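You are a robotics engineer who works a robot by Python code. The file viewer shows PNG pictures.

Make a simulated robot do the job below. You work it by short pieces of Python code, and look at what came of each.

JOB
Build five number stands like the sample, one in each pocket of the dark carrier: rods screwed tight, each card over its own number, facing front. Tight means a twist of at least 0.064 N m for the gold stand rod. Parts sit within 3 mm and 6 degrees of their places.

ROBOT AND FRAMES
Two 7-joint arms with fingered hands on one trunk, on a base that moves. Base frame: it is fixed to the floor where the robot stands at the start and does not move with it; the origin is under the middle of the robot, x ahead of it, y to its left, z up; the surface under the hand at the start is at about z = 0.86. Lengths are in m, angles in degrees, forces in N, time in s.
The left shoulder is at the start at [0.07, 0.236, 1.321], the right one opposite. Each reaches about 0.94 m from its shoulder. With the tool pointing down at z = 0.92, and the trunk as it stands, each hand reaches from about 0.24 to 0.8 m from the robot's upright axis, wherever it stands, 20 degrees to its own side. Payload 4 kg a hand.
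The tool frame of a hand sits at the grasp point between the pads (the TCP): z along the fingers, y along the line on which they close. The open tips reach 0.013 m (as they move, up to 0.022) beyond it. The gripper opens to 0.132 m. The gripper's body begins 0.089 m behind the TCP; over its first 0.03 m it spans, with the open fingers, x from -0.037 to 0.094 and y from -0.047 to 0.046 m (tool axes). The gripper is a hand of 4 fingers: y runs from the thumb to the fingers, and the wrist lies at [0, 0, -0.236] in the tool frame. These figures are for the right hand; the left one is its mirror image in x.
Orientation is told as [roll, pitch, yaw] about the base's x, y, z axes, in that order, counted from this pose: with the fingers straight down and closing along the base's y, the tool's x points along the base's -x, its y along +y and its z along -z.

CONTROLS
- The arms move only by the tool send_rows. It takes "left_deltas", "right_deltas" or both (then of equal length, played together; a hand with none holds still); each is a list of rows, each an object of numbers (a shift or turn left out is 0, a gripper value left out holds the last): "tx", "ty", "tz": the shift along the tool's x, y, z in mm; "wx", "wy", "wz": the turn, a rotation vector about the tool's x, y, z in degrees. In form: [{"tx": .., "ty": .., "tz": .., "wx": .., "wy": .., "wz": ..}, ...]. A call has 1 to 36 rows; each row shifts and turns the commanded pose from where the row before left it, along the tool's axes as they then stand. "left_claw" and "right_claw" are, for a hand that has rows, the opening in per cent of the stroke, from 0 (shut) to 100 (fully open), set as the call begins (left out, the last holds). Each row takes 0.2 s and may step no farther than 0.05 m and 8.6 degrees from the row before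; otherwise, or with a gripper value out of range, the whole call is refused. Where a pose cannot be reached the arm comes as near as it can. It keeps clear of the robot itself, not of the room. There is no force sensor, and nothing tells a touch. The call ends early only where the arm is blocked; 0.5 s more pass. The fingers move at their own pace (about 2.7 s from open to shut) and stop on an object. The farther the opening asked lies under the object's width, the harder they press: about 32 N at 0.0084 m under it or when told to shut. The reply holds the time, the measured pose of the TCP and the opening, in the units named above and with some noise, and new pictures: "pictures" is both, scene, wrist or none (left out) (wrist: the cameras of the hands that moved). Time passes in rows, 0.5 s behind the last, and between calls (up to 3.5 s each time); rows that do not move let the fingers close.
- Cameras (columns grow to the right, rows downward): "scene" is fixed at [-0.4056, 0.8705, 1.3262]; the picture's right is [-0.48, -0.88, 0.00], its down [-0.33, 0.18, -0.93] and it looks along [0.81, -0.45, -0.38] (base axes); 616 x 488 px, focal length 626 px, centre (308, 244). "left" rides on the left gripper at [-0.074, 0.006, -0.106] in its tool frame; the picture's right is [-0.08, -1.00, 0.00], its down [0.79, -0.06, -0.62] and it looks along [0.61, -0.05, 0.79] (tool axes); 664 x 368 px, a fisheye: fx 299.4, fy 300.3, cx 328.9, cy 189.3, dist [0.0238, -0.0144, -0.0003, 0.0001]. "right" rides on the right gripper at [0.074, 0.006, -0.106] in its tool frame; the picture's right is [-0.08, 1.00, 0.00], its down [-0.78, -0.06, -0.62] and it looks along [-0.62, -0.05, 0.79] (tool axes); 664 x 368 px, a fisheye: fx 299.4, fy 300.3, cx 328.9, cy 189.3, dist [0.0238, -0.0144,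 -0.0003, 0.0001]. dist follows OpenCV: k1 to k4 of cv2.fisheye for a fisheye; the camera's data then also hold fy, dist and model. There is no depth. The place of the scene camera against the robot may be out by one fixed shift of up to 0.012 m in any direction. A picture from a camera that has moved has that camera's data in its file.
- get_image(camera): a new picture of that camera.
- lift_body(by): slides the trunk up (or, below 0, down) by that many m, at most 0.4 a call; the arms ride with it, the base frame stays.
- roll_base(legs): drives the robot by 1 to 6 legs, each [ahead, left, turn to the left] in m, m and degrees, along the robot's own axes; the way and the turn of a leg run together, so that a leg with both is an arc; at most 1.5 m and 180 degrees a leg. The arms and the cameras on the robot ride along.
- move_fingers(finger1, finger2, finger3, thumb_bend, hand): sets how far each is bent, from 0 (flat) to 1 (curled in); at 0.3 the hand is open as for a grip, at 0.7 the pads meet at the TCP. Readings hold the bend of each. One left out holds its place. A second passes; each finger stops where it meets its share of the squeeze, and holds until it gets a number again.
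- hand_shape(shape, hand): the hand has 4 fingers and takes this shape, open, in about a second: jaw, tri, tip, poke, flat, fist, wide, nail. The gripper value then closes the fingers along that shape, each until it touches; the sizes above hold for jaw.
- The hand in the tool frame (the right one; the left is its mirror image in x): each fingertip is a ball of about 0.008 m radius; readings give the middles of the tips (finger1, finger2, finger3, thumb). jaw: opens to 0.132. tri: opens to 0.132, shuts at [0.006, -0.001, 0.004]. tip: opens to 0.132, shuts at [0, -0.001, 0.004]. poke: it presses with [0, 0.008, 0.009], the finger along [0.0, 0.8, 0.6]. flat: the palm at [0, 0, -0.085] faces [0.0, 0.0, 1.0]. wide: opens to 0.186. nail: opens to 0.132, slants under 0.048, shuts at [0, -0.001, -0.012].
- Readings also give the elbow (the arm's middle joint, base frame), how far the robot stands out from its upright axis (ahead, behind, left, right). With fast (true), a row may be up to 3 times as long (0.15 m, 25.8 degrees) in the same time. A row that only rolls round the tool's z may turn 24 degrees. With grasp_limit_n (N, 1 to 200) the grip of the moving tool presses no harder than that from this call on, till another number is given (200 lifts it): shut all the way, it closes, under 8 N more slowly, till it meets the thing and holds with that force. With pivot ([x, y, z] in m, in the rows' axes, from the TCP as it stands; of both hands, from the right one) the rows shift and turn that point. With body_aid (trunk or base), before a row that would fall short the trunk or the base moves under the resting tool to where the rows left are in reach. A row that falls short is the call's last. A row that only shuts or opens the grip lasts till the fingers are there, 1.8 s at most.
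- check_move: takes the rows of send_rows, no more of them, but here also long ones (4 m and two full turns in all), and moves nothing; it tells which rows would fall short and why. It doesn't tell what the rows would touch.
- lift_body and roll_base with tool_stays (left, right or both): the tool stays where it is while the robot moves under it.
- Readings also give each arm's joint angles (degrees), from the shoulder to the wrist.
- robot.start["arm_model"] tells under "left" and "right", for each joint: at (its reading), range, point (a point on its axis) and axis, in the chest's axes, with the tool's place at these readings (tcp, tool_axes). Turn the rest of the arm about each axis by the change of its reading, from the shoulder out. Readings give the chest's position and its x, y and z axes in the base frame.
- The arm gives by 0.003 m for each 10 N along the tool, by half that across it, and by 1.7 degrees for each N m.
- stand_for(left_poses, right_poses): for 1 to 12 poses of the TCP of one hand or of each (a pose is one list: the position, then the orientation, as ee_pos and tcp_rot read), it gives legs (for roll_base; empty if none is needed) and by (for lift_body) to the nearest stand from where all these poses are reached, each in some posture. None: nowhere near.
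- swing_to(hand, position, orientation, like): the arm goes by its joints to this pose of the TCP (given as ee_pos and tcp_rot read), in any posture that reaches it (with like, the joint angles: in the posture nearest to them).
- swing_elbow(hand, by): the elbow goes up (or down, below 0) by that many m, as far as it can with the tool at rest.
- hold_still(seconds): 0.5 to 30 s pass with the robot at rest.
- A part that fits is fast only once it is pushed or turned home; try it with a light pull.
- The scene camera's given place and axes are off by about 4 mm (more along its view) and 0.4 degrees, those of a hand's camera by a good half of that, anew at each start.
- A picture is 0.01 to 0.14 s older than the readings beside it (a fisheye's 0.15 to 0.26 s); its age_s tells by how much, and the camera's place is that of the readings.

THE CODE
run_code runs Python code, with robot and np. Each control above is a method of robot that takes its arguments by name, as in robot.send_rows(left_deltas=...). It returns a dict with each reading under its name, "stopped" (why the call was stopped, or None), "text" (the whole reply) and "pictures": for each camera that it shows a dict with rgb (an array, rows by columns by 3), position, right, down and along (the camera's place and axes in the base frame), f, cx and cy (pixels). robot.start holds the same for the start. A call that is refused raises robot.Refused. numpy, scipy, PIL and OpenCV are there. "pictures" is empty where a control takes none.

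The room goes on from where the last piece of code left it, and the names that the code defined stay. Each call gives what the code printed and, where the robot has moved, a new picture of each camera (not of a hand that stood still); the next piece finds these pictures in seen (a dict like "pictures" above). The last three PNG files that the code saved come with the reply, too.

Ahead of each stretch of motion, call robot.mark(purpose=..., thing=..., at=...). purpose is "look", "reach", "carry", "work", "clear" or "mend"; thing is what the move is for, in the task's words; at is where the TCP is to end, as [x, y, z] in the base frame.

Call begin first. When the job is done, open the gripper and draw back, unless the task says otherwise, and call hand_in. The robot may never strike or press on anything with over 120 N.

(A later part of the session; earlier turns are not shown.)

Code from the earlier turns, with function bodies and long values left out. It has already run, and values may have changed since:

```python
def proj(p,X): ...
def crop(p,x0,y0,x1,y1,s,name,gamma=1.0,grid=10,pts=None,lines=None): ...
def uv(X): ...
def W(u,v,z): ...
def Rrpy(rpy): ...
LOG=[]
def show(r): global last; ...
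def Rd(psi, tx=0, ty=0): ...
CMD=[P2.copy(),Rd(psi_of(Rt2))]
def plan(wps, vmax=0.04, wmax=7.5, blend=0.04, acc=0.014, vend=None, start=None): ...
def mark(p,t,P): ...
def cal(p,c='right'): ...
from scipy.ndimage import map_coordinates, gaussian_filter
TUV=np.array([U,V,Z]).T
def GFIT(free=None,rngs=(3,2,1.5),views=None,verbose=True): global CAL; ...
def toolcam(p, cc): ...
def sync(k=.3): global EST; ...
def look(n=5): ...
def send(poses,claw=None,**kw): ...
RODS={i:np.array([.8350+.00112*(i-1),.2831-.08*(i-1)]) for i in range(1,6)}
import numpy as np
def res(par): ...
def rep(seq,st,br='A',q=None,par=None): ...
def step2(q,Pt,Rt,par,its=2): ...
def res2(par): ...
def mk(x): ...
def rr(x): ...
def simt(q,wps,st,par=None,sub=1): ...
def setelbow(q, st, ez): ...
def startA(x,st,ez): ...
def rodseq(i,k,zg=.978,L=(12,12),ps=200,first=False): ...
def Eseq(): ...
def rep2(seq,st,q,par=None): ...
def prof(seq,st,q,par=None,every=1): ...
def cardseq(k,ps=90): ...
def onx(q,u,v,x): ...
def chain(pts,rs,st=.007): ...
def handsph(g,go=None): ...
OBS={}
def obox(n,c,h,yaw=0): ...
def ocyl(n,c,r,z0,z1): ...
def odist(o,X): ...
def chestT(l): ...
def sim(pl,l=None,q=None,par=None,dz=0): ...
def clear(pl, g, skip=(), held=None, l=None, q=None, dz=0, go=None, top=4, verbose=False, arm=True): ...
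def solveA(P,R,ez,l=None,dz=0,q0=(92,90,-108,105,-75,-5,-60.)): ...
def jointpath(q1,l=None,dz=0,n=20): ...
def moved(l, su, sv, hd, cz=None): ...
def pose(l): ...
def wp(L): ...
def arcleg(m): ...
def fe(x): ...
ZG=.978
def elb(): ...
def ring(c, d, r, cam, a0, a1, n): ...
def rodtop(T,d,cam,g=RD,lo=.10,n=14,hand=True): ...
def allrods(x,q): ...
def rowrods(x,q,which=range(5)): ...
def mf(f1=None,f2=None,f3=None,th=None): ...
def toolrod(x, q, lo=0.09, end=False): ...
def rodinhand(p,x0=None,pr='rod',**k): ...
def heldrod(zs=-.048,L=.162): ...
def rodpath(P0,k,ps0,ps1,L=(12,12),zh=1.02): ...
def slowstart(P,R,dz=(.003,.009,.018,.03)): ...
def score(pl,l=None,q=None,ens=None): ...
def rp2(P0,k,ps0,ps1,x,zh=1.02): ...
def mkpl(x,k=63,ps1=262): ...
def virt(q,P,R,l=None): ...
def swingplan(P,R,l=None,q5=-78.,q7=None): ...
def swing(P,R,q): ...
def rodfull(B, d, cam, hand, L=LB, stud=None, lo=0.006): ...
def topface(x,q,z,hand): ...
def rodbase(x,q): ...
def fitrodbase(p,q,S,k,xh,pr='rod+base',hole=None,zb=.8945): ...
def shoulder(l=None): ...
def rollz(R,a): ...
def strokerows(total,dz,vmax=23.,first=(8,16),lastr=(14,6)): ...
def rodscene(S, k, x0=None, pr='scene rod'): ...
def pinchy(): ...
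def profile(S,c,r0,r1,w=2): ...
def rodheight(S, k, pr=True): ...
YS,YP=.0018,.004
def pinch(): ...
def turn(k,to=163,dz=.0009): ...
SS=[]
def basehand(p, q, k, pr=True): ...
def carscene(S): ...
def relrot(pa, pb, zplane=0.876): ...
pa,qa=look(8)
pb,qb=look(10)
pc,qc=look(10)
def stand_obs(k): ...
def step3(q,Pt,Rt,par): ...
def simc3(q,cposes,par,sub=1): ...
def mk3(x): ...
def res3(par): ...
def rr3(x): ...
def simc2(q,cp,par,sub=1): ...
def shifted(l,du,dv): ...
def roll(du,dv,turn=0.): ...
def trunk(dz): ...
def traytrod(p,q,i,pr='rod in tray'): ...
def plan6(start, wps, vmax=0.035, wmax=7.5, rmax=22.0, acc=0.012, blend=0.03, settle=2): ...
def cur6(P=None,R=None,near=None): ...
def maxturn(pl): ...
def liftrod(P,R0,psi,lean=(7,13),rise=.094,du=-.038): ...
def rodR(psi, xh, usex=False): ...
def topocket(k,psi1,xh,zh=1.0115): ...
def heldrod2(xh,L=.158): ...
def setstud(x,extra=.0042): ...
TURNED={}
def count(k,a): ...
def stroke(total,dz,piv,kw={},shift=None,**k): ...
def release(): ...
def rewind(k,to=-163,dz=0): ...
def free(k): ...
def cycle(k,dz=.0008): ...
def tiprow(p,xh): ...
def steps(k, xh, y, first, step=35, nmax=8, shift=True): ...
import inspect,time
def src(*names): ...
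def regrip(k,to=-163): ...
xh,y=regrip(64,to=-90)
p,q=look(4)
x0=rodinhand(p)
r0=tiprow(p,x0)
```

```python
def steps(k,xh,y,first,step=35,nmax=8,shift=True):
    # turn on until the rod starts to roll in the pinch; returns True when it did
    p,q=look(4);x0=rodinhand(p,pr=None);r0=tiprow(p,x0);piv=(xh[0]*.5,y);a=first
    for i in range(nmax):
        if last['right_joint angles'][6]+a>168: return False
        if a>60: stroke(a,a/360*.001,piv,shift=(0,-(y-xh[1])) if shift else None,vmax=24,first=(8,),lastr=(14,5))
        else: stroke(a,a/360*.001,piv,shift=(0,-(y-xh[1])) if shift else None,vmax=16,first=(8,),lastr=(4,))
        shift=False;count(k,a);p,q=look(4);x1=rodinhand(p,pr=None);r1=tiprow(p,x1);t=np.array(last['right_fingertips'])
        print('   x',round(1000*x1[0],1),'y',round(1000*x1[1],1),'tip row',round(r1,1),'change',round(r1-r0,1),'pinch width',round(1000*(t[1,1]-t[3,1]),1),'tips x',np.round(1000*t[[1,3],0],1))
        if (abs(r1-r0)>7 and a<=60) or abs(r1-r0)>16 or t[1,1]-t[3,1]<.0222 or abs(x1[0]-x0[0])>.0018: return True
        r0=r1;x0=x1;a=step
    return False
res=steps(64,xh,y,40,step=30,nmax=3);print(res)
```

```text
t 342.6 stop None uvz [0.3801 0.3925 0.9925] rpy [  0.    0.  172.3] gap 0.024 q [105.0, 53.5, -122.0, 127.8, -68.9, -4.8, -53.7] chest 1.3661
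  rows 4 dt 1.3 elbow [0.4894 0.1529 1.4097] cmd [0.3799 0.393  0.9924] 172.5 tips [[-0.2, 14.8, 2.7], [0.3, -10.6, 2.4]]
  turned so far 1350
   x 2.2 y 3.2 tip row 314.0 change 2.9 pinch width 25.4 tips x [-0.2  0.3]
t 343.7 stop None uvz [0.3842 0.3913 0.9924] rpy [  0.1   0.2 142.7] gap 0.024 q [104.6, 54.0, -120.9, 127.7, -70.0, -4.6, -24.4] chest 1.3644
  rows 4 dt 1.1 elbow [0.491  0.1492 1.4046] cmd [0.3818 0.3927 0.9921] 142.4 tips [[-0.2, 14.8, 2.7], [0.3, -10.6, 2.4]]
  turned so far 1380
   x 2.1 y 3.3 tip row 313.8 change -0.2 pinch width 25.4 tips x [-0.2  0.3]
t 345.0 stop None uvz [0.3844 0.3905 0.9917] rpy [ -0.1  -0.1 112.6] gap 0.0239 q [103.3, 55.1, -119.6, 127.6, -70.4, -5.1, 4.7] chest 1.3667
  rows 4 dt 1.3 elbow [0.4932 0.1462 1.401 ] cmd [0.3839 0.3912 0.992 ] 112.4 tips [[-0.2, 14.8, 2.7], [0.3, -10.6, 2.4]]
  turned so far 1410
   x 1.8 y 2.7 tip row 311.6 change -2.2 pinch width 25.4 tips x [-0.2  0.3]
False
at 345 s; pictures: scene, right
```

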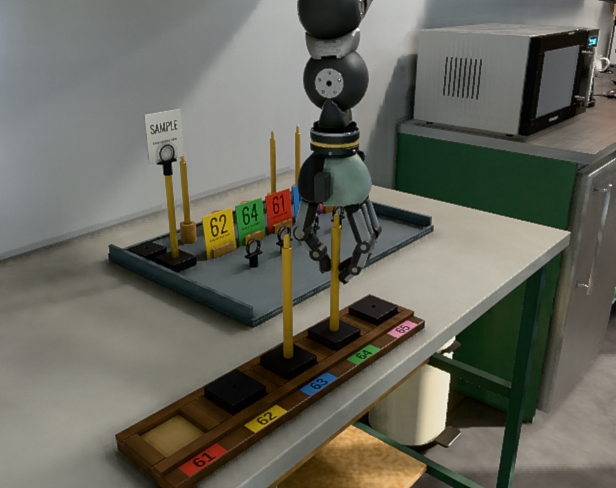

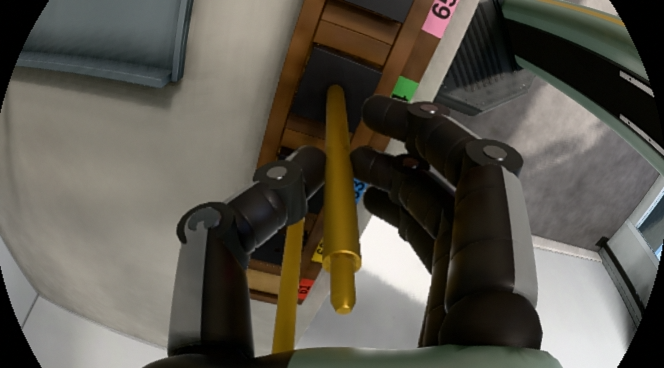

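```python
res=steps(64,xh,y,30,step=30,nmax=3,shift=False);print(res)
```

```text
t 346.2 stop None uvz [0.3847 0.3887 0.9917] rpy [-0.1 -0.1 82.3] gap 0.0239 q [101.3, 56.2, -116.9, 127.9, -72.1, -5.9, 34.6] chest 1.3667
  rows 4 dt 1.2 elbow [0.4899 0.1422 1.3957] cmd [0.3846 0.3893 0.9919] 82.5 tips [[-0.2, 14.8, 2.7], [0.3, -8.8, 3.2]]
  turned so far 1440
   x 2.2 y 3.5 tip row 312.9 change -0.7 pinch width 23.6 tips x [-0.2  0.3]
t 347.4 stop None uvz [0.384  0.3868 0.9921] rpy [-0.1 -0.2 52.4] gap 0.0235 q [100.5, 56.3, -115.8, 128.1, -73.0, -6.0, 64.9] chest 1.3662
  rows 4 dt 1.2 elbow [0.491  0.138  1.3911] cmd [0.3842 0.3873 0.992 ] 52.4 tips [[-0.2, 14.8, 2.7], [0.3, -8.8, 3.2]]
  turned so far 1470
   x 3.9 y 3.6 tip row 307.5 change -5.4 pinch width 23.6 tips x [-0.2  0.3]
t 348.7 stop None uvz [0.3829 0.3852 0.9913] rpy [-0.3  0.1 22.4] gap 0.0222 q [99.3, 56.6, -114.6, 128.1, -73.8, -6.1, 94.8] chest 1.3665
  rows 4 dt 1.3 elbow [0.4894 0.1378 1.388 ] cmd [0.3826 0.3859 0.9919] 22.4 tips [[-0.8, 8.7, 0.2], [-0.1, -7.2, 2.0]]
  turned so far 1500
   x 9.4 y 0.4 tip row 343.2 change 35.7 pinch width 15.9 tips x [-0.8 -0.1]
True
at 349 s; pictures: scene, right
```

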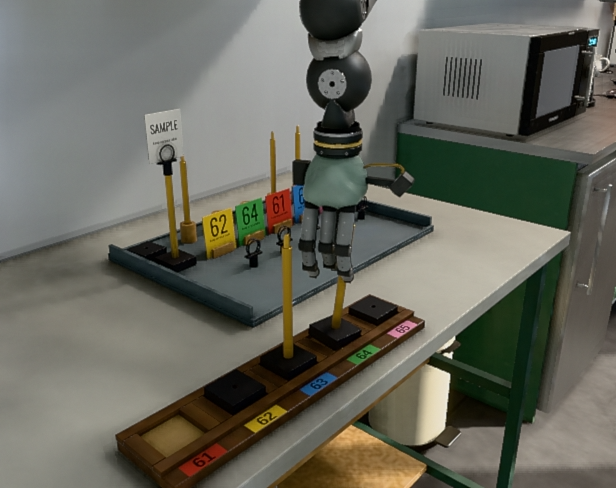

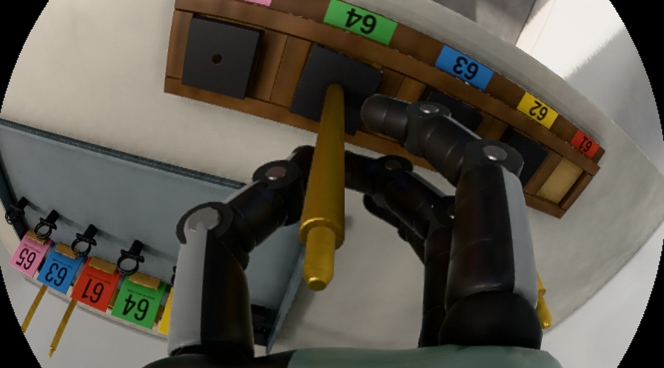

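```python
mark('clear','stand rod',CMD[0])
free(64);stand_obs(64)
S=SS[-1];c=proj(cal(S,'scene'),W(.38,.43,.96));crop(S,c[0]-70,c[1]-95,c[0]+110,c[1]+85,5,'a.png',gamma=.7)
```

```text
t 350.4 stop None uvz [0.3827 0.3849 0.9911] rpy [-0.3  0.1 22.5] gap 0.0326 q [99.3, 56.6, -114.6, 128.1, -73.8, -6.1, 94.7] chest 1.3665
  tips [[21.8, 21.9, 4.6], [0.1, 24.2, 4.8], [-22.8, 22.5, 5.0], [0.1, -18.8, 3.0]] [0.61, 0.6, 0.61, 0.65] fingers dt 1.7
rod [  0.001    0.004   -0.0517 -11.7162   3.0387] sd [0.0004 0.     0.0003 9.1438 0.726 ] [(52, 0.16)]
  base [ 0.3792  0.3903 -2.1331] tip row 214.05 -> gap 1.08 | foot row 330.32 -> gap 1.73 col off 0.9
at 350 s; pictures: scene, right, a.png
```

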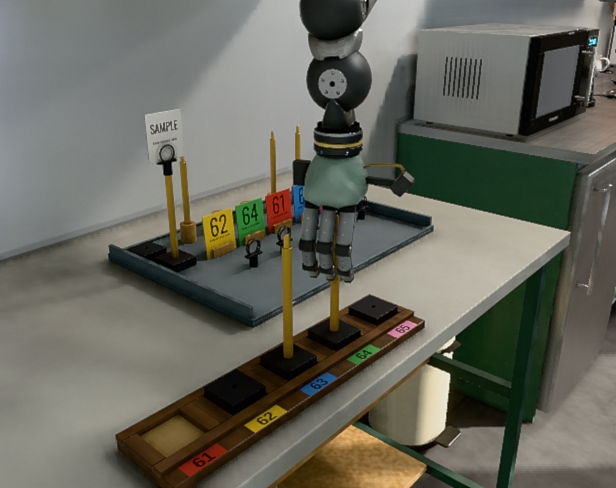

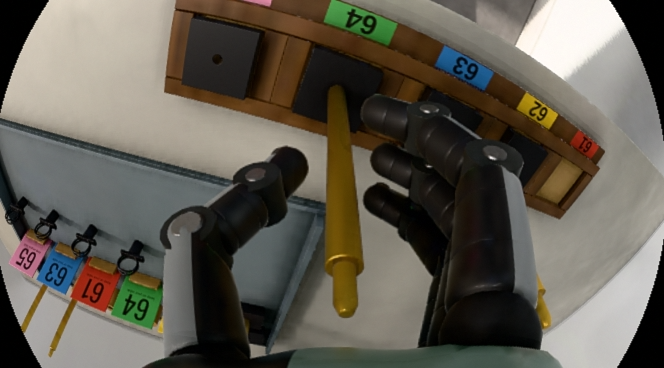

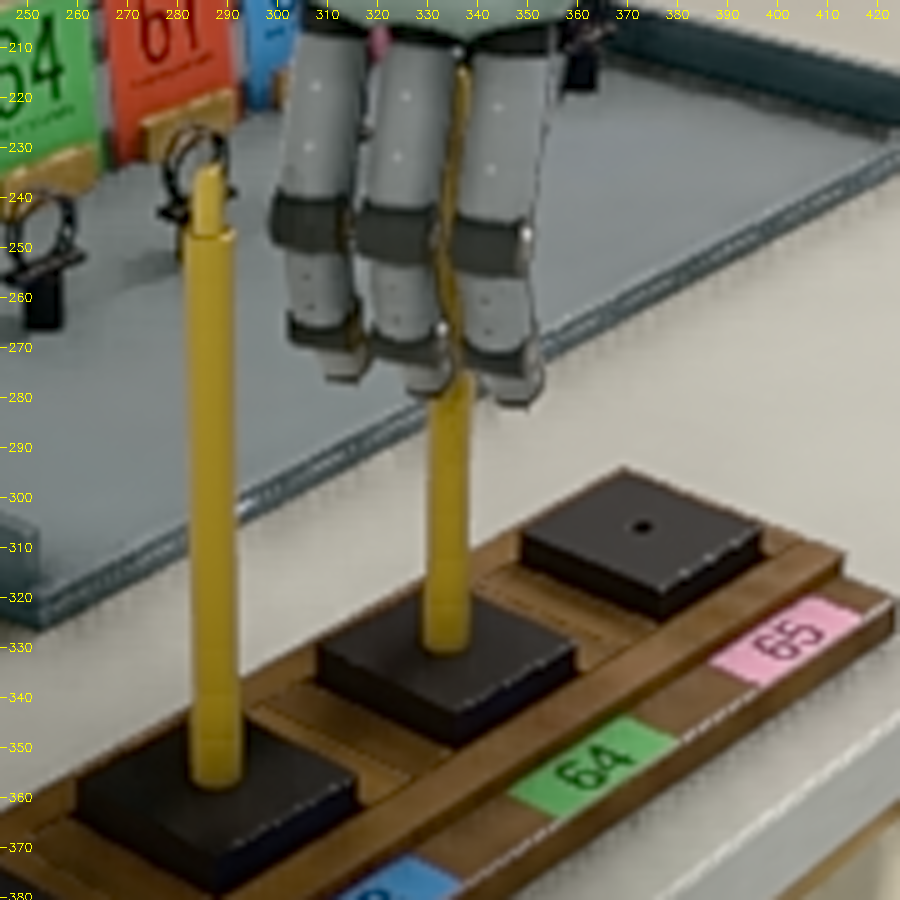

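```python
mark('work','stand rod',CMD[0])
pinch();pa,q=look(6);x0=rodinhand(pa)
stroke(20,0,(x0[0]*.5,x0[1]),vmax=16,first=(6,),lastr=(4,))
pb,q=look(10);x1=rodinhand(pb)
release();pc,q=look(10);x2=rodinhand(pc)
relrot(pb,pc)
```

```text
t 351.7 stop None uvz [0.3826 0.3837 0.9907] rpy [-0.3  0.1 22.5] gap 0.0244 q [99.3, 56.5, -114.6, 128.0, -73.7, -6.2, 94.7] chest 1.3665
  tips [[21.8, 21.9, 4.6], [-0.2, 15.2, 3.4], [-22.8, 22.5, 5.0], [-0.5, -10.6, 3.5]] [0.61, 0.66, 0.61, 0.69] fingers dt 1.3
rod [ 0.0017  0.0024 -0.0521 -9.7378 16.6153] sd [0.0004 0.     0.0003 9.8044 0.9812] [(39, 0.18)]
t 352.7 stop None uvz [0.3828 0.3836 0.9906] rpy [0.1 0.  2.6] gap 0.0238 q [98.9, 56.8, -114.4, 128.1, -73.5, -6.5, 114.4] chest 1.3681
  rows 3 dt 1.0 elbow [0.4911 0.1367 1.3893] cmd [0.3822 0.3848 0.9911] 2.4 tips [[-0.2, 15.2, 3.4], [0.1, -9.1, 2.3]]
rod [ 0.0031  0.0033 -0.0536  6.8599 -4.7031] sd [0.0004 0.     0.0002 7.9712 0.7665] [(44, 0.21)]
t 353.7 stop None uvz [0.3826 0.3838 0.9912] rpy [0.1 0.  2.7] gap 0.0324 q [99.0, 56.8, -114.4, 128.1, -73.6, -6.4, 114.3] chest 1.3681
  tips [[21.8, 21.9, 4.6], [-0.7, 23.0, 4.4], [-22.8, 22.5, 5.0], [0.2, -18.6, 3.6]] [0.61, 0.61, 0.61, 0.64] fingers dt 1.0
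rod [  0.0027   0.0034  -0.0518 -11.1089  -1.247 ] sd [0.0003 0.     0.0003 9.2215 0.7164] [(53, 0.17)]
  hand turned [ 0.039 -0.015  1.71 ] shifted [-0.27 -0.32 -0.37] n 157 res 0.087
at 354 s; pictures: scene, right
```

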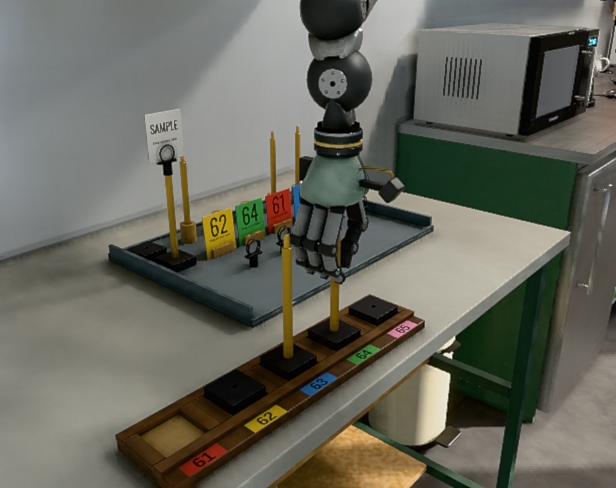

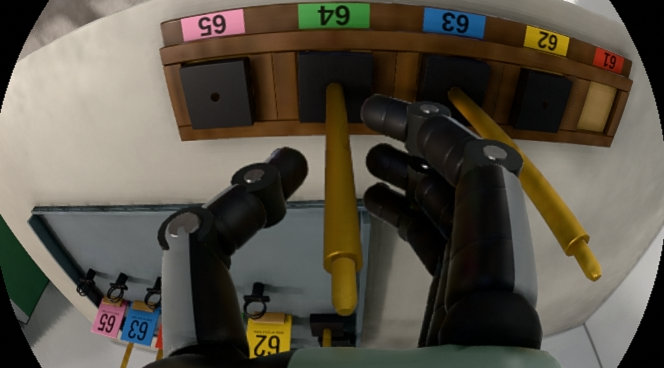

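```python
for l in LOG:
    if 225<l['clock']<275:
        t=np.array(l['right_fingertips']);print(l['clock'],l['right_joint angles'][6],l['right_tcp_rot'],np.round(1000*t[[1,3]],1).tolist(),l['right_bend'])
print(pb.get('age_s'),pc.get('age_s'),[k for k in pb])
```

```text
228.3 152.9 [-0.2, 0.0, -14.3] [[0.3, 15.6, 4.0], [0.4, -7.8, 3.9]] [0.61, 0.66, 0.61, 0.7]
229.2 152.7 [-0.2, 0.0, -14.2] [[0.3, 20.6, 5.0], [0.6, -19.1, 2.4]] [0.61, 0.62, 0.61, 0.64]
232.9 -162.0 [0.0, 0.0, -54.5] [[0.3, 20.6, 5.0], [0.6, -19.1, 2.4]] [0.61, 0.62, 0.61, 0.64]
234.0 -161.9 [-0.1, -0.1, -54.5] [[-0.1, 14.8, 3.8], [-0.2, -9.4, 4.1]] [0.61, 0.66, 0.61, 0.7]
237.6 161.2 [-0.2, 0.0, -22.6] [[-0.3, 16.1, 4.7], [0.2, -7.5, 3.6]] [0.61, 0.66, 0.61, 0.7]
238.6 161.2 [-0.2, -0.1, -22.5] [[-0.1, 21.3, 5.1], [-0.3, -20.3, 2.5]] [0.61, 0.62, 0.61, 0.64]
242.2 -163.3 [-0.1, 0.0, -54.5] [[-0.1, 21.3, 5.1], [0.6, -20.2, 3.2]] [0.61, 0.62, 0.61, 0.64]
243.4 -163.2 [-0.2, 0.0, -54.5] [[0.0, 14.6, 3.3], [0.3, -9.8, 3.4]] [0.61, 0.66, 0.61, 0.7]
247.1 161.3 [0.0, -0.1, -23.5] [[0.4, 15.3, 2.6], [0.2, -7.6, 3.5]] [0.61, 0.66, 0.61, 0.71]
248.1 161.2 [0.0, -0.1, -23.4] [[-0.2, 21.2, 5.1], [0.1, -20.0, 3.2]] [0.61, 0.62, 0.61, 0.63]
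251.6 -162.4 [0.0, -0.1, -55.2] [[0.2, 20.9, 5.5], [0.1, -20.0, 3.2]] [0.61, 0.62, 0.61, 0.63]
252.7 -162.2 [0.0, 0.0, -55.3] [[0.2, 14.7, 2.7], [0.3, -8.9, 4.0]] [0.61, 0.66, 0.61, 0.7]
254.7 -35.4 [0.1, -0.1, 174.3] [[0.2, 16.2, 3.8], [0.3, -8.9, 4.0]] [0.61, 0.66, 0.61, 0.7]
256.5 62.9 [0.4, 0.0, 74.5] [[0.2, 5.7, 0.4], [0.3, -9.1, 4.0]] [0.61, 0.72, 0.61, 0.7]
257.8 62.7 [0.5, 0.1, 74.7] [[0.1, 20.7, 3.2], [0.2, -22.3, 3.5]] [0.61, 0.62, 0.61, 0.62]
258.3 63.5 [-0.2, -0.1, 74.6] [[-0.7, 23.0, 4.6], [0.2, -22.3, 3.5]] [0.61, 0.61, 0.61, 0.62]
259.6 63.5 [-0.2, -0.1, 74.6] [[0.0, 15.3, 2.2], [0.1, -8.7, 3.7]] [0.61, 0.67, 0.61, 0.7]
261.0 85.5 [-0.4, -0.3, 52.8] [[-0.6, 15.8, 2.8], [0.2, -6.9, 3.3]] [0.61, 0.66, 0.61, 0.7]
261.9 85.6 [-0.4, -0.4, 52.6] [[0.1, 21.2, 5.4], [-0.3, -18.8, 3.1]] [0.61, 0.62, 0.61, 0.64]
267.8 105.9 [0.5, 0.2, -59.7] [[-0.3, 38.3, 5.7], [-0.1, -40.0, 3.6]] [0.51, 0.52, 0.52, 0.52]
269.8 108.6 [0.7, 0.0, -59.7] [[-0.3, 38.3, 5.7], [0.1, -40.8, 4.8]] [0.51, 0.52, 0.52, 0.51]
270.9 108.6 [0.8, -0.1, -59.7] [[0.2, 31.0, 4.8], [0.3, -32.9, 2.9]] [0.56, 0.56, 0.56, 0.55]
271.9 108.6 [0.8, -0.1, -59.7] [[-0.3, 29.9, 4.7], [0.3, -32.9, 2.9]] [0.56, 0.57, 0.56, 0.55]
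0.195 0.197 ['position', 'right', 'down', 'along', 'f', 'cx', 'cy', 'fy', 'dist', 'model', 'age_s', 'rgb', 'frgb', 'mask', 'g']
at 354 s; pictures: none, as the robot has not moved
```

```python
for l in LOG:
    if 261<l['clock']<306:
        t=np.array(l['right_fingertips']);R=Rrpy(l['right_tcp_rot']);print(l['clock'],np.round(cur6(np.array(l['right_ee_pos']),R),3),l['right_joint angles'],uv(np.array(l['right_elbow'])),l['robot x, y, heading'],l['chest position'][2],l['right_finger_gap'])
print(RODS);print(shoulder())
for k,o in OBS.items(): print(k,[np.round(x,3) if not isinstance(x,str) else x for x in o] if isinstance(o,(list,tuple)) else o)
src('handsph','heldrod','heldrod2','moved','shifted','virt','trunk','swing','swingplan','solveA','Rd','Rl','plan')
```

```text
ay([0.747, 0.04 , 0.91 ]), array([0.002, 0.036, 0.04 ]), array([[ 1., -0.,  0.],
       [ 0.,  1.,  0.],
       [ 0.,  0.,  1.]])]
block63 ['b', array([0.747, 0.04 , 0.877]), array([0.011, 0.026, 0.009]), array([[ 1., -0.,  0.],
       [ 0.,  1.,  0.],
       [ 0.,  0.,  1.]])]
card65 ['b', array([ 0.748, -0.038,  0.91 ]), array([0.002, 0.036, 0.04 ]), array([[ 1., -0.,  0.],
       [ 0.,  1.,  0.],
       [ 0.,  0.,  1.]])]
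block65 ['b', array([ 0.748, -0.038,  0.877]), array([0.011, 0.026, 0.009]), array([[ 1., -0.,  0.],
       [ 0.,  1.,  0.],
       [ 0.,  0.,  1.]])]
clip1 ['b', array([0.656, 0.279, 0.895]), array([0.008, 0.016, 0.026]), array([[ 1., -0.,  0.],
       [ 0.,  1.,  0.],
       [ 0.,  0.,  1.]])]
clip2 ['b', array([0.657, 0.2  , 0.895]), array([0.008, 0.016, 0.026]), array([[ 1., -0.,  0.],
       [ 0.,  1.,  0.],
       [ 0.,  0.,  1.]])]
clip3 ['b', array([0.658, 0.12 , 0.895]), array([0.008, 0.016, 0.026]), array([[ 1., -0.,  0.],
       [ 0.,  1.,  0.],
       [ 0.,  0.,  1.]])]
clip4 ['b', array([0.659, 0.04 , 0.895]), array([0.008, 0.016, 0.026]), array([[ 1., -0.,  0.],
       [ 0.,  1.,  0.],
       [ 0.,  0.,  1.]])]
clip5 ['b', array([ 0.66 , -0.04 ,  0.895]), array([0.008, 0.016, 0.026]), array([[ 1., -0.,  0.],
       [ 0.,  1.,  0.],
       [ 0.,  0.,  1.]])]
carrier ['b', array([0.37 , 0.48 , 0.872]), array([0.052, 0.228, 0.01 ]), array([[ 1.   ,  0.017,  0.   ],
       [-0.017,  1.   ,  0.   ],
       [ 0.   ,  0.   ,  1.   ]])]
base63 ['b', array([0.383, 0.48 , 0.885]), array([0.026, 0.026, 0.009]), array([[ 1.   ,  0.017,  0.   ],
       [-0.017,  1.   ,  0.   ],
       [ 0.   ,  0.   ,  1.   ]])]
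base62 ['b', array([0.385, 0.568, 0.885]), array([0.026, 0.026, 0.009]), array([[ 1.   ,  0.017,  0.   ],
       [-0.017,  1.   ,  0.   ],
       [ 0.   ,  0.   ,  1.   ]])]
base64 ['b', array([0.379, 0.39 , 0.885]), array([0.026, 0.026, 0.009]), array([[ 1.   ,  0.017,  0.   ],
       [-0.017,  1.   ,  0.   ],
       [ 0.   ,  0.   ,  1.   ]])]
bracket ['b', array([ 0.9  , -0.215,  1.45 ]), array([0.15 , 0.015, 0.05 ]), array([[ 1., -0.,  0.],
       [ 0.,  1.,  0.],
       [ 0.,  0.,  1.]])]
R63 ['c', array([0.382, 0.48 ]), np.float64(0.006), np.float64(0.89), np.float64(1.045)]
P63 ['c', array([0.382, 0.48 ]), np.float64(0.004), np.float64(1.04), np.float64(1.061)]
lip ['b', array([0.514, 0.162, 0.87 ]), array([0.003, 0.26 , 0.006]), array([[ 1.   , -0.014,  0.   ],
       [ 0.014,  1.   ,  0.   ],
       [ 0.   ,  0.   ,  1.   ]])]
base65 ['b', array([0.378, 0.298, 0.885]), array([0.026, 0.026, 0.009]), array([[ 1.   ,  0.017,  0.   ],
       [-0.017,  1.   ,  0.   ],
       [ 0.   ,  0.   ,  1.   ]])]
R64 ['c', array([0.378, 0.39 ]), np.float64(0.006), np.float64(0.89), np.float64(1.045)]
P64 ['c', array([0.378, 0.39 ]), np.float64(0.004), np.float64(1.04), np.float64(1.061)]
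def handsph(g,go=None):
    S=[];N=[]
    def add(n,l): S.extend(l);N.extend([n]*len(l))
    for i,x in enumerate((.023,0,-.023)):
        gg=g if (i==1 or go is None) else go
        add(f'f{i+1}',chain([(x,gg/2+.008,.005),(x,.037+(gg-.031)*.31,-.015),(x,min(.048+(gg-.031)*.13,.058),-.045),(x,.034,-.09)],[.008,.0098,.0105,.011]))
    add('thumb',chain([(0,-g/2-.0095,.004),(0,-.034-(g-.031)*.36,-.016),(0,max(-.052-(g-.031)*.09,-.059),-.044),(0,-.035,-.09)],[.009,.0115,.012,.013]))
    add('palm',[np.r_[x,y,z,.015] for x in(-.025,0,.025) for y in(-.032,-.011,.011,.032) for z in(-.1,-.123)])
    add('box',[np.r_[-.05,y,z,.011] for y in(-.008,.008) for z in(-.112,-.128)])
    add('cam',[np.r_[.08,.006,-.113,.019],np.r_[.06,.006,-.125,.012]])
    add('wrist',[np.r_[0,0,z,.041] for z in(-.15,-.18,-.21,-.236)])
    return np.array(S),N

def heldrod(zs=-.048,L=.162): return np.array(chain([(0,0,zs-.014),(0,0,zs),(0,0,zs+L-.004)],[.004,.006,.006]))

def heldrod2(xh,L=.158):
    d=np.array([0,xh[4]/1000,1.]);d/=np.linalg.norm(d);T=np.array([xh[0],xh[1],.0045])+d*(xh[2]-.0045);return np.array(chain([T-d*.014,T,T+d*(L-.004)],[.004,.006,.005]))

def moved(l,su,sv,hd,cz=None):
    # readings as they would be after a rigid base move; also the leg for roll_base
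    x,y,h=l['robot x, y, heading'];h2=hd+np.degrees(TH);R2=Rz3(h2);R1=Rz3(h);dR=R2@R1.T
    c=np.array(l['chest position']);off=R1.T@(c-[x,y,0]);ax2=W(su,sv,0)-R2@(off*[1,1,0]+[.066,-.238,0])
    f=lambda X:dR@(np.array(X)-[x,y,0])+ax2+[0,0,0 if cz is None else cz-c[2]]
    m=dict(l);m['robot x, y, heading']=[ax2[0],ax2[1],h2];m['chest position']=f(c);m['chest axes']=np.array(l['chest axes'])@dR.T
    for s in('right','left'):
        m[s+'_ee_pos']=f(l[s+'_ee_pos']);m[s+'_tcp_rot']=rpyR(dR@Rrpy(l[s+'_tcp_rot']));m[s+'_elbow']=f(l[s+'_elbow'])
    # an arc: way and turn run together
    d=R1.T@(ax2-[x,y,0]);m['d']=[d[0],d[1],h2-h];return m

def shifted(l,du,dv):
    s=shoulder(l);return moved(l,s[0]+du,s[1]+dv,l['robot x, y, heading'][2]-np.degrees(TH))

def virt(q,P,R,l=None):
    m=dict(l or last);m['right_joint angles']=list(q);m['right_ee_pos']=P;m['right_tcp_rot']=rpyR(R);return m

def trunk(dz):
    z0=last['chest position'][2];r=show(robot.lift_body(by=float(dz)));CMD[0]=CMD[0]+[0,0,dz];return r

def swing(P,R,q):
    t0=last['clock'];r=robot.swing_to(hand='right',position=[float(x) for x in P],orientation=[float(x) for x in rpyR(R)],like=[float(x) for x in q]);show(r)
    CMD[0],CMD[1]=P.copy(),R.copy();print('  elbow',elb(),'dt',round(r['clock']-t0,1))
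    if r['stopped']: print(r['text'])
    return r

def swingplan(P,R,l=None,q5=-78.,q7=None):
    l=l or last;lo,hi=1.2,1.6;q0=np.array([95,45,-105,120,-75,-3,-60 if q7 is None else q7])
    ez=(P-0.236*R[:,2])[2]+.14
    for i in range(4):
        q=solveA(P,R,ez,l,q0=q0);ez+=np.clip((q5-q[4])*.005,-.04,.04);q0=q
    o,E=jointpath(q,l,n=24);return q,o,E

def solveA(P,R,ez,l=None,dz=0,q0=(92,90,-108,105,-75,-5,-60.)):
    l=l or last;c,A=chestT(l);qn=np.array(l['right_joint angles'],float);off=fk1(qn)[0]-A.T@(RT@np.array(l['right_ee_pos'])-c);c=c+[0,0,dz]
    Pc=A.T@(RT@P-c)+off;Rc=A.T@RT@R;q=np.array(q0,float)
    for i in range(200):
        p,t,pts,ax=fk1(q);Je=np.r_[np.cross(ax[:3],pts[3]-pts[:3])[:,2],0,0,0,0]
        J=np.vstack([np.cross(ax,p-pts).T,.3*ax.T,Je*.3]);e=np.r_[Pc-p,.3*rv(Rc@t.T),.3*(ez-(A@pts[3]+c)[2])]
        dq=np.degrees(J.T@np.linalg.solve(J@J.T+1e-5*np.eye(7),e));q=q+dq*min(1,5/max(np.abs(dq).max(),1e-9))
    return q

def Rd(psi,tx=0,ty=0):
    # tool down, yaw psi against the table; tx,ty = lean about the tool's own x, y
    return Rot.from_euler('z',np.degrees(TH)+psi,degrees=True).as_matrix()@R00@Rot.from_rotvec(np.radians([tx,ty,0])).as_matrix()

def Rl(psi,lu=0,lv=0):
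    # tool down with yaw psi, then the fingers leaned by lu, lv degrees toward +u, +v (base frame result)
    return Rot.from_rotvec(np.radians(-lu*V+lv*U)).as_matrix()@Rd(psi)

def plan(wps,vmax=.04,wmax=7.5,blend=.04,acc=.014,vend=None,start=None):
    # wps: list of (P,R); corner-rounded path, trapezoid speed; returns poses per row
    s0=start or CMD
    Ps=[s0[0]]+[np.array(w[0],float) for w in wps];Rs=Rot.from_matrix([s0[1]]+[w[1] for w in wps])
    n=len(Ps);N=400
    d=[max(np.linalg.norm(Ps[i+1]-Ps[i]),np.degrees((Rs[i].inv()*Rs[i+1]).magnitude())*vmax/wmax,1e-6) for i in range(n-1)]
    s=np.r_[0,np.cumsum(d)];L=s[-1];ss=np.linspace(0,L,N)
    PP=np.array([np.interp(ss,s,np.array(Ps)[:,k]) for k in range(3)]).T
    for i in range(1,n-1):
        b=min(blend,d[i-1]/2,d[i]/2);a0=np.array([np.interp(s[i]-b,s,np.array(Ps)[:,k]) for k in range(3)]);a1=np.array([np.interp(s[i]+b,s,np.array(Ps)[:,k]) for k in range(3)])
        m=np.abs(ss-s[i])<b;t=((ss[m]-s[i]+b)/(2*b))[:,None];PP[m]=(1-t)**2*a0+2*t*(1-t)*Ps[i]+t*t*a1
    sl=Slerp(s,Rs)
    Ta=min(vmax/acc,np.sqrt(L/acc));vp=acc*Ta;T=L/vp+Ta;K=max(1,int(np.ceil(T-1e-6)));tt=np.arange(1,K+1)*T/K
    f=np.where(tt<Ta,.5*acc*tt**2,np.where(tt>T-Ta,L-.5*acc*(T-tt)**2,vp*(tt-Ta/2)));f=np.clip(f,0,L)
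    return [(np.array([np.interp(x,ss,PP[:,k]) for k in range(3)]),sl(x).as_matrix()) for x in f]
at 354 s; pictures: none, as the robot has not moved
```

```python
np.set_printoptions(suppress=True,linewidth=200)
for l in LOG:
    if 261<l['clock']<306:
        R=Rrpy(l['right_tcp_rot']);print(l['clock'],np.round(cur6(np.array(l['right_ee_pos']),R),3),np.round(l['right_joint angles']).astype(int),np.round(uv(np.array(l['right_elbow'])),3),np.round(shoulder(l),3),l['chest position'][2],l['right_finger_gap'])
print(RODS);print(shoulder())
print({k:np.round(o[1],3).tolist() for k,o in OBS.items()})
```

```text
261.9 [ 0.384  0.475  0.994 32.799  0.553 -0.12 ] [  94   41 -113  114  -71   -5   86] [0.493 0.234 1.407] [0.15  0.163 1.394] 1.3944 0.0324
267.8 [  0.561  -0.045   0.914 -79.501   0.455   0.288] [  95  112 -124   90  -61   -2  106] [ 0.328 -0.133  1.365] [0.15  0.161 1.39 ] 1.3906 0.0607
269.8 [  0.575  -0.042   0.883 -79.5     0.688   0.128] [  92  105 -130   86  -52    2  109] [ 0.356 -0.11   1.37 ] [0.15  0.161 1.39 ] 1.3902 0.0618
270.9 [  0.574  -0.043   0.883 -79.499   0.805   0.047] [  92  105 -130   86  -51    2  109] [ 0.356 -0.11   1.37 ] [0.15  0.161 1.39 ] 1.3903 0.0471
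271.9 [  0.574  -0.043   0.883 -79.499   0.805   0.047] [  92  105 -130   86  -51    2  109] [ 0.356 -0.11   1.37 ] [0.15  0.161 1.39 ] 1.3903 0.0467
279.9 [ 0.384  0.296  0.909 -1.798  0.231  0.993] [  84   69 -122  127  -59  -24  101] [0.481 0.059 1.358] [0.149 0.163 1.392] 1.392 0.0465
280.8 [ 0.38   0.301  0.909 -1.098  0.219  0.996] [  84   68 -122  127  -59  -24  102] [0.484 0.066 1.361] [0.149 0.163 1.392] 1.392 0.0465
282.2 [ 0.379  0.3    0.897 -1.202 -0.389  0.508] [  83   67 -123  125  -57  -23  101] [0.483 0.073 1.356] [0.148 0.161 1.391] 1.3909 0.0465
283.9 [ 0.379  0.3    0.897 -1.202 -0.285  0.706] [  83   67 -123  125  -57  -23  100] [0.485 0.075 1.356] [0.148 0.161 1.391] 1.3908 0.0644
286.9 [ 0.673  0.202  1.008 -0.1   -0.101 -0.3  ] [  97   77 -112   79  -75    4   50] [0.465 0.022 1.395] [0.15  0.162 1.394] 1.3939 0.0605
287.9 [ 0.673  0.2    0.98  -0.1   -0.101 -0.4  ] [ 100   77 -116   80  -74    5   51] [0.47  0.023 1.372] [0.149 0.161 1.365] 1.3656 0.0605
289.7 [ 0.783  0.2    0.98  -0.1   -0.3    0.001] [ 100   77 -116   80  -74    5   51] [0.575 0.021 1.371] [0.262 0.162 1.365] 1.3655 0.0605
291.3 [ 0.835  0.198  0.977 -0.1   -0.2    0.1  ] [  97   69 -117   62  -72   12   42] [0.592 0.065 1.368] [0.259 0.161 1.365] 1.3656 0.0281
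292.0 [ 0.837  0.2    0.979 -0.1   -0.2    0.   ] [  96   69 -117   62  -72   12   42] [0.591 0.067 1.368] [0.26  0.161 1.365] 1.3656 0.0279
293.2 [ 0.837  0.2    0.978 -0.1   -0.2    0.   ] [  96   69 -117   62  -72   12   42] [0.591 0.067 1.368] [0.26  0.161 1.365] 1.3656 0.0237
295.4 [ 0.798  0.197  1.073  0.121  7.234 12.946] [ 110   91 -107   88  -78    4   46] [ 0.535 -0.044  1.367] [0.259 0.161 1.365] 1.3656 0.022
297.2 [ 0.681  0.197  1.073  0.021  7.257 12.934] [ 110   90 -107   88  -78    4   46] [ 0.421 -0.049  1.366] [0.142 0.161 1.367] 1.3673 0.022
300.9 [  0.373   0.387   1.013 -91.8     9.895  -0.311] [ 107   47 -121  135  -76  -12 -136] [0.487 0.19  1.428] [0.144 0.164 1.369] 1.3687 0.0219
302.7 [  0.374   0.388   0.998 -91.8     9.795  -0.308] [ 106   47 -123  134  -74  -13 -136] [0.486 0.192 1.419] [0.144 0.162 1.364] 1.3637 0.0219
304.1 [  0.373   0.387   0.998 -91.9     0.3    -0.01 ] [ 106   54 -122  130  -70   -5 -148] [0.489 0.152 1.411] [0.144 0.162 1.364] 1.3638 0.0219
{1: array([0.8351, 0.2828]), 2: array([0.8362, 0.2028]), 3: array([0.8373, 0.1228]), 4: array([0.8384, 0.0428]), 5: array([ 0.8395, -0.0372])}
[0.144  0.163  1.3681]
{'table': [0.67, 0.41, 0.84], 'trayfloor': [0.697, 0.162, 0.865], 'traywallL': [0.694, 0.416, 0.882], 'traywallR': [0.7, -0.093, 0.882], 'shelf': [0.81, 0.45, 1.501], 'wall': [1.1, 0.4, 1.2], 's_base': [0.76, 0.371, 0.877], 's_rod': [0.76, 0.371], 's_clip': [0.76, 0.371], 's_bar': [0.76, 0.371, 1.059], 's_card': [0.76, 0.37, 1.101], 'E': [0.832, 0.384, 0.877], 'rod1': [0.835, 0.283], 'pin1': [0.835, 0.283], 'hold1': [0.835, 0.283], 'hold2': [0.836, 0.203], 'hold3': [0.837, 0.123], 'rod4': [0.838, 0.043], 'pin4': [0.838, 0.043], 'hold4': [0.838, 0.043], 'rod5': [0.84, -0.037], 'pin5': [0.84, -0.037], 'hold5': [0.84, -0.037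], 'card62': [0.743, 0.281, 0.91], 'block62': [0.743, 0.281, 0.877], 'card64': [0.744, 0.201, 0.91], 'block64': [0.744, 0.201, 0.877], 'card61': [0.745, 0.12, 0.91], 'block61': [0.745, 0.12, 0.877], 'card63': [0.747, 0.04, 0.91], 'block63': [0.747, 0.04, 0.877], 'card65': [0.748, -0.038, 0.91], 'block65': [0.748, -0.038, 0.877], 'clip1': [0.656, 0.279, 0.895], 'clip2': [0.657, 0.2, 0.895], 'clip3': [0.658, 0.12, 0.895], 'clip4': [0.659, 0.04, 0.895], 'clip5': [0.66, -0.04, 0.895], 'carrier': [0.37, 0.48, 0.872], 'base63': [0.383, 0.48, 0.885], 'base62': [0.385, 0.568, 0.885], 'base64': [0.379, 0.39, 0.885], 'bracket': [0.9, -0.215, 1.45], 'R63': [0.382, 0.48], 'P63': [0.382, 0.48], 'lip': [0.514, 0.162, 0.87], 'base65': [0.378, 0.298, 0.885], 'R64': [0.378, 0.39], 'P64': [0.378, 0.39]}
at 354 s; pictures: none, as the robot has not moved
```

```python
sync();s=cur6(near=0);print(s)
pl=plan6(s,[(s[0]+.07,s[1],s[2],1,0,0),(0.67,0.266,0.981,0,0,0)],vmax=.04,blend=.04)
Q=clear([tuple(CMD)]+pl,.05,top=5);print(len(pl),score(pl))
l1=shifted(virt(Q[-1],*pl[-1]),.115,0.0)
P1=W(.785,.266,.981)
pr=[(W(.67,.266,.981),Rd(0)),(P1,Rd(0))];clear(pr,.06,arm=False,top=5)
pl2=plan(wp([(.812,.279,.979,0,0,0),(.8351,.2828-YS,ZG,0,0,0)]),start=(P1,Rd(0)),vmax=.02,acc=.01)
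Q2=clear([(P1,Rd(0))]+pl2,.04,l=l1,skip=('rod1','pin1'),top=5);print(score(pl2,l1))
l2=virt(Q2[-1],*pl2[-1],l1)
def liftrod(P,R0,psi,lean=(7,13),rise=.094,du=-.038,dv=0.):
    u,v,z=uv(P);a=slowstart(P,R0,dz=(.003,.010,.021))
    return a+plan(wp([(u,v,z+.047,psi,0,0),(u+du,v+dv,z+rise,psi,*lean)]),vmax=.026,acc=.013,blend=.008,start=a[-1])
for dv in(0,-.015,-.03):
    pl3=liftrod(*pl2[-1],0,dv=dv);Q3=clear(pl3[2:],.024,l=l2,skip=('rod1','pin1','hold1'),held=heldrod(),top=5,go=.032);print(score(pl3,l2))
    clear([pl3[-1],(pl3[-1][0]+TUV@[-.115,-.08,0],pl3[-1][1])],.024,skip=('rod1','pin1','hold1'),held=heldrod(),top=5,go=.032,arm=False)
```

```text
[ 0.3826  0.3848  0.9909  2.5266  0.0018 -0.0854]
  model0: err 0 margin 11 (j5) elbow z 1.388..1.396 end [0.481 0.072 1.388] [ 103   67 -124   78  -70   10   59] dq 7
  model1: err 0 margin 10 (j5) elbow z 1.379..1.390 end [0.48  0.069 1.379] [  99   68 -118   77  -72    8   57] dq 7
  gaps: R64 13 (f1 at [0.404 0.385 0.991]); P64 15 (palm at [0.404 0.385 0.991]); R63 28 (f2 at [0.383 0.385 0.991]); P63 31 (f2 at [0.383 0.385 0.991]); card62 46 (f3 at [0.67  0.266 0.981]); shelf 70 (arm at [0.43  0.384 0.991])
14 (array([0.0708, 0.0735, 0.0741]), array([10.7599, 10.5113, 10.2771]), array([0., 0., 0.]), array([1.3871, 1.379 , 1.3762]))
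  gaps: s_card 18 (f3 at [0.739 0.266 0.981]); card64 18 (thumb at [0.747 0.266 0.981]); card62 18 (f2 at [0.739 0.266 0.981]); rod1 20 (f3 at [0.785 0.266 0.981]); pin1 23 (f3 at [0.785 0.266 0.981]); shelf 231 (wrist at [0.67  0.266 0.981])
  model0: err 0 margin 14 (j5) elbow z 1.380..1.387 end [0.606 0.128 1.38 ] [  98   58 -124   59  -69   17   51] dq 6
  model1: err 0 margin 14 (j5) elbow z 1.380..1.388 end [0.606 0.128 1.38 ] [  98   58 -124   59  -69   17   51] dq 6
  gaps: s_card 16 (f1 at [0.795 0.271 0.98 ]); card62 23 (f1 at [0.785 0.266 0.981]); s_bar 32 (f1 at [0.801 0.274 0.98 ]); s_clip 34 (f1 at [0.801 0.274 0.98 ]); s_rod 35 (f1 at [0.801 0.274 0.98 ]); shelf 48 (arm at [0.785 0.266 0.981])
(array([0.0488, 0.0487, 0.0485]), array([14.5487, 14.5765, 14.6274]), array([0., 0., 0.]), array([1.3799, 1.3796, 1.381 ]))
  model0: err 0 margin 11 (j5) elbow z 1.390..1.407 end [0.567 0.001 1.395] [ 118   79 -122   89  -71    6   57] dq 10
  model1: err 0 margin 11 (j5) elbow z 1.391..1.406 end [0.567 0.    1.393] [ 115   80 -119   89  -72    6   57] dq 10
  gaps: s_card 7 (f1 at [0.797 0.281 1.072]); trayfloor 14 (HELD at [0.835 0.281 0.999]); table 20 (HELD at [0.835 0.281 0.999]); shelf 29 (arm at [0.824 0.281 1.038]); s_bar 36 (f1 at [0.81  0.281 1.056])
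(array([0.0295, 0.0299, 0.0304]), array([10.5414, 11.1346, 10.9897]), array([0.0001, 0.    , 0.    ]), array([1.3953, 1.3925, 1.391 ]))
  gaps: s_card 7 (f1 at [0.797 0.281 1.072]); card62 10 (HELD at [0.727 0.232 1.072]); card64 18 (HELD at [0.72  0.228 1.072]); s_bar 40 (f1 at [0.797 0.281 1.072]); clip2 49 (HELD at [0.682 0.201 1.072]); shelf 148 (wrist at [0.797 0.281 1.072])
  model0: err 0 margin 11 (j5) elbow z 1.390..1.406 end [ 0.562 -0.01   1.391] [ 119   81 -122   89  -72    6   56] dq 10
  model1: err 0 margin 11 (j5) elbow z 1.389..1.406 end [ 0.562 -0.01   1.389] [ 117   82 -119   89  -73    6   55] dq 10
  gaps: trayfloor 14 (HELD at [0.835 0.281 0.999]); s_card 20 (f1 at [0.805 0.269 1.062]); table 20 (HELD at [0.835 0.281 0.999]); shelf 30 (arm at [0.824 0.277 1.039]); s_bar 42 (f1 at [0.828 0.278 1.032])
(array([0.0297, 0.0301, 0.0307]), array([10.4786, 11.0748, 10.893 ]), array([0.0001, 0.    , 0.    ]), array([1.3912, 1.3889, 1.3873]))
  gaps: card62 10 (HELD at [0.733 0.222 1.072]); card64 11 (HELD at [0.727 0.217 1.072]); s_card 22 (f1 at [0.797 0.266 1.072]); clip2 48 (HELD at [0.682 0.186 1.072]); s_bar 53 (f1 at [0.797 0.266 1.072]); shelf 148 (wrist at [0.797 0.266 1.072])
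  model0: err 0 margin 10 (j5) elbow z 1.387..1.406 end [ 0.556 -0.019  1.387] [ 121   83 -123   89  -73    6   54] dq 11
  model1: err 0 margin 11 (j5) elbow z 1.386..1.406 end [ 0.556 -0.019  1.386] [ 119   83 -121   89  -73    5   54] dq 10
  gaps: trayfloor 14 (HELD at [0.835 0.281 0.999]); table 20 (HELD at [0.835 0.281 0.999]); s_card 28 (f1 at [0.813 0.264 1.052]); shelf 30 (arm at [0.823 0.272 1.039]); s_bar 43 (f1 at [0.831 0.278 1.027])
(array([0.03  , 0.0303, 0.0311]), array([10.3012, 10.6066, 10.1282]), array([0.0001, 0.    , 0.    ]), array([1.3868, 1.3859, 1.3838]))
  gaps: card64 10 (HELD at [0.733 0.207 1.072]); card62 14 (HELD at [0.74  0.211 1.072]); s_card 37 (f1 at [0.797 0.251 1.072]); clip2 48 (HELD at [0.682 0.171 1.072]); card61 56 (HELD at [0.695 0.18  1.072]); shelf 148 (wrist at [0.797 0.251 1.072])
at 354 s; pictures: none, as the robot has not moved
```

```python
mark('reach','stand rod',W(*RODS[1],ZG))
send(pl,38,fast=True);print(elb())
assert elb()[2]<1.402
roll(.115,0);sync(1)
p,q=look(5);x=traytrod(p,q,1)
```

```text
t 357.4 stop None uvz [0.6679 0.2643 0.9813] rpy [ 0.2 -0.1 -0.2] gap 0.0491 q [99.7, 68.7, -118.0, 78.0, -71.8, 7.3, 57.5] chest 1.367
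  meas [0.6669 0.265  0.9803] psi -0.33 meas-cmd mm [-3.1 -1.  -0.7] deg(tool) [-0.22  0.01  0.33]
  rows 14 dt 3.7
[0.4807 0.0667 1.3793]
t 359.2 stop None uvz [0.7851 0.261  0.9802] rpy [ 0.3 -0.1 -0.3] gap 0.0491 q [99.8, 68.8, -118.0, 78.2, -71.9, 7.2, 57.6] chest 1.3675
  shoulder [0.262 0.159 1.367] hd 47.3 elbow [0.5942 0.0626 1.3782] cmd [0.7892 0.2563 0.981 ] dt 1.8
rod in tray [0.8355 0.2807 1.0268] sd [0.0002 0.     0.0002] [(64, 0.12)]
at 359 s; pictures: scene, right, left
```

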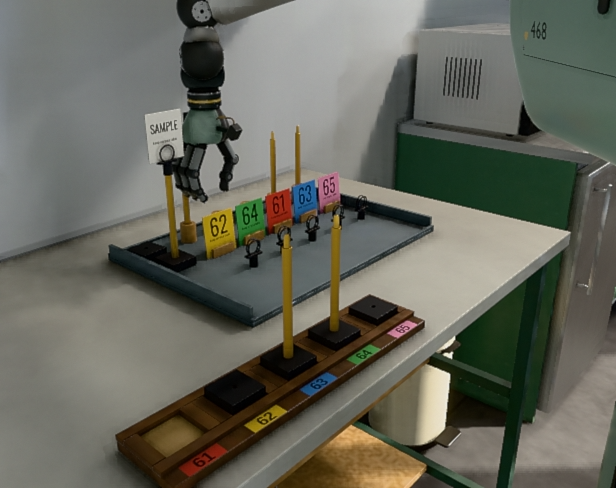

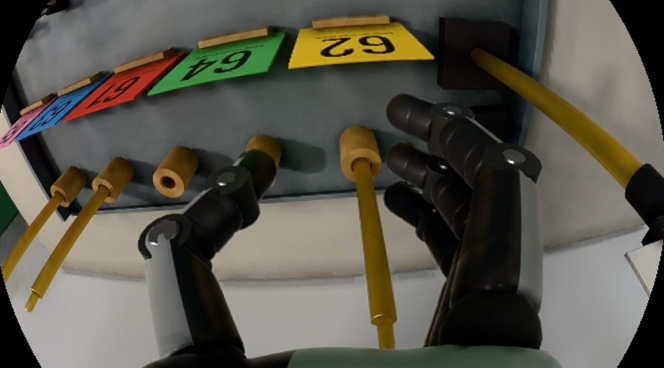

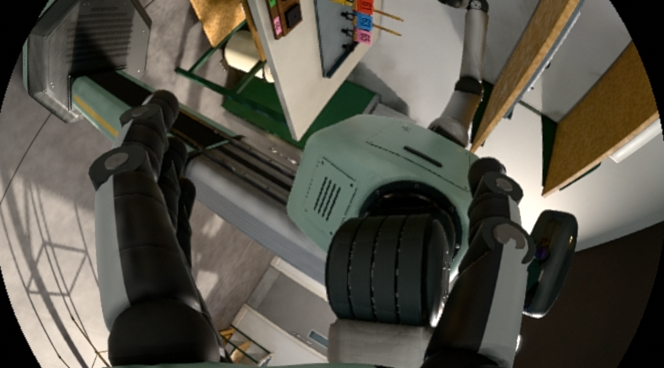

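```python
def slidein(x,i,psi=0):
    s=cur6(near=0);t=np.array([x[0],x[1]-YS]);
    pl=plan6(s,[(max(s[0]+.008,t[0]-.036),t[1]-.1*(t[1]-s[1]),.979,psi,0,0),(*t,ZG,psi,0,0)],vmax=.016,acc=.008,blend=.008)
    clear([tuple(CMD)]+pl,.032,skip=(f'hold{i}',),top=4);return pl
pl=slidein(x,1);send(pl,22)
p,q=look(5);xh=rodinhand(p)
```

```text
model0: err 0 margin 12 (j5) elbow z 1.374..1.378 end [0.609 0.12  1.375] [  97   58 -120   60  -70   15   50] dq 5
  model1: err 0 margin 12 (j5) elbow z 1.373..1.377 end [0.609 0.12  1.373] [  96   59 -119   59  -71   14   50] dq 5
  gaps: rod1 5 (f3 at [0.814 0.278 0.979]); s_card 16 (f1 at [0.795 0.272 0.979]); pin1 18 (f3 at [0.788 0.264 0.98 ]); card62 23 (f1 at [0.786 0.261 0.98 ]); shelf 58 (arm at [0.795 0.272 0.979])
t 360.9 stop None uvz [0.834  0.2783 0.9801] rpy [ 0.3 -0.1  0.2] gap 0.0288 q [96.2, 59.3, -118.7, 60.1, -70.7, 14.3, 49.9] chest 1.3665
  meas [0.8326 0.2781 0.9799] psi 0.13 meas-cmd mm [-2.9 -0.8  1.9] deg(tool) [-0.26  0.06 -0.13]
  rows 8 dt 1.7
rod [-0.001   0.0032 -0.0477  4.971  -4.48  ] sd [0.0003 0.     0.0003 8.0924 0.657 ] [(57, 0.11)]
at 361 s; pictures: scene, right
```

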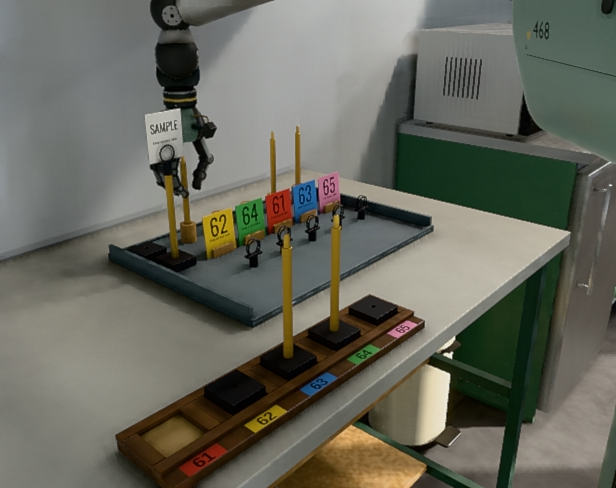

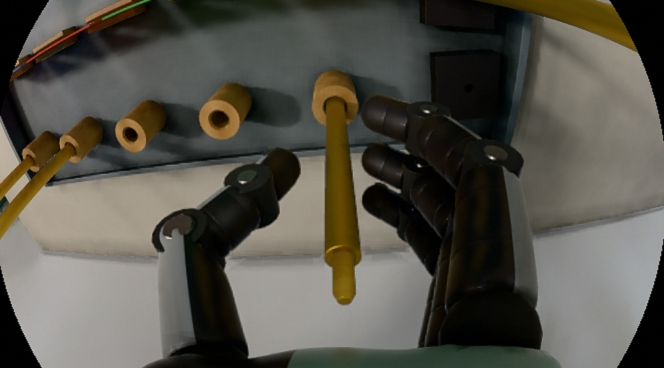

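```python
pE2,qE2=p,q
def centre(xh,y=YS):
    d=np.array([xh[0],xh[1]-y,0])
    if np.linalg.norm(d)>.0007: send([(CMD[0]+CMD[1]@d,CMD[1].copy())])
centre(xh)
mf(None,.80,None,.68)
p,q=look(5);xh=rodinhand(p);pE3,qE3=p,q
```

```text
t 362.0 stop None uvz [0.8352 0.2805 0.9796] rpy [ 0.3 -0.1  0.2] gap 0.0289 q [96.0, 58.8, -118.8, 59.3, -70.7, 14.6, 49.6] chest 1.3665
  meas [0.8351 0.2807 0.979 ] psi 0.14 meas-cmd mm [-0.7  0.6  0.4] deg(tool) [-0.11  0.04 -0.09]
  rows 1 dt 1.1
t 363.3 stop None uvz [0.8354 0.2802 0.9792] rpy [ 0.2 -0.1  0.2] gap 0.0267 q [96.0, 58.7, -118.8, 59.2, -70.7, 14.6, 49.6] chest 1.3665
  tips [[23.2, 22.1, 5.1], [0.4, 12.2, 1.6], [-23.0, 22.2, 4.7], [-0.4, -13.2, 4.1]] [0.61, 0.69, 0.62, 0.69] fingers dt 1.3
rod [ 0.0009 -0.0013 -0.0485  1.9455 38.9163] sd [0.0003 0.0001 0.0003 7.7087 1.3026] [(46, 0.11)]
at 363 s; pictures: scene
```

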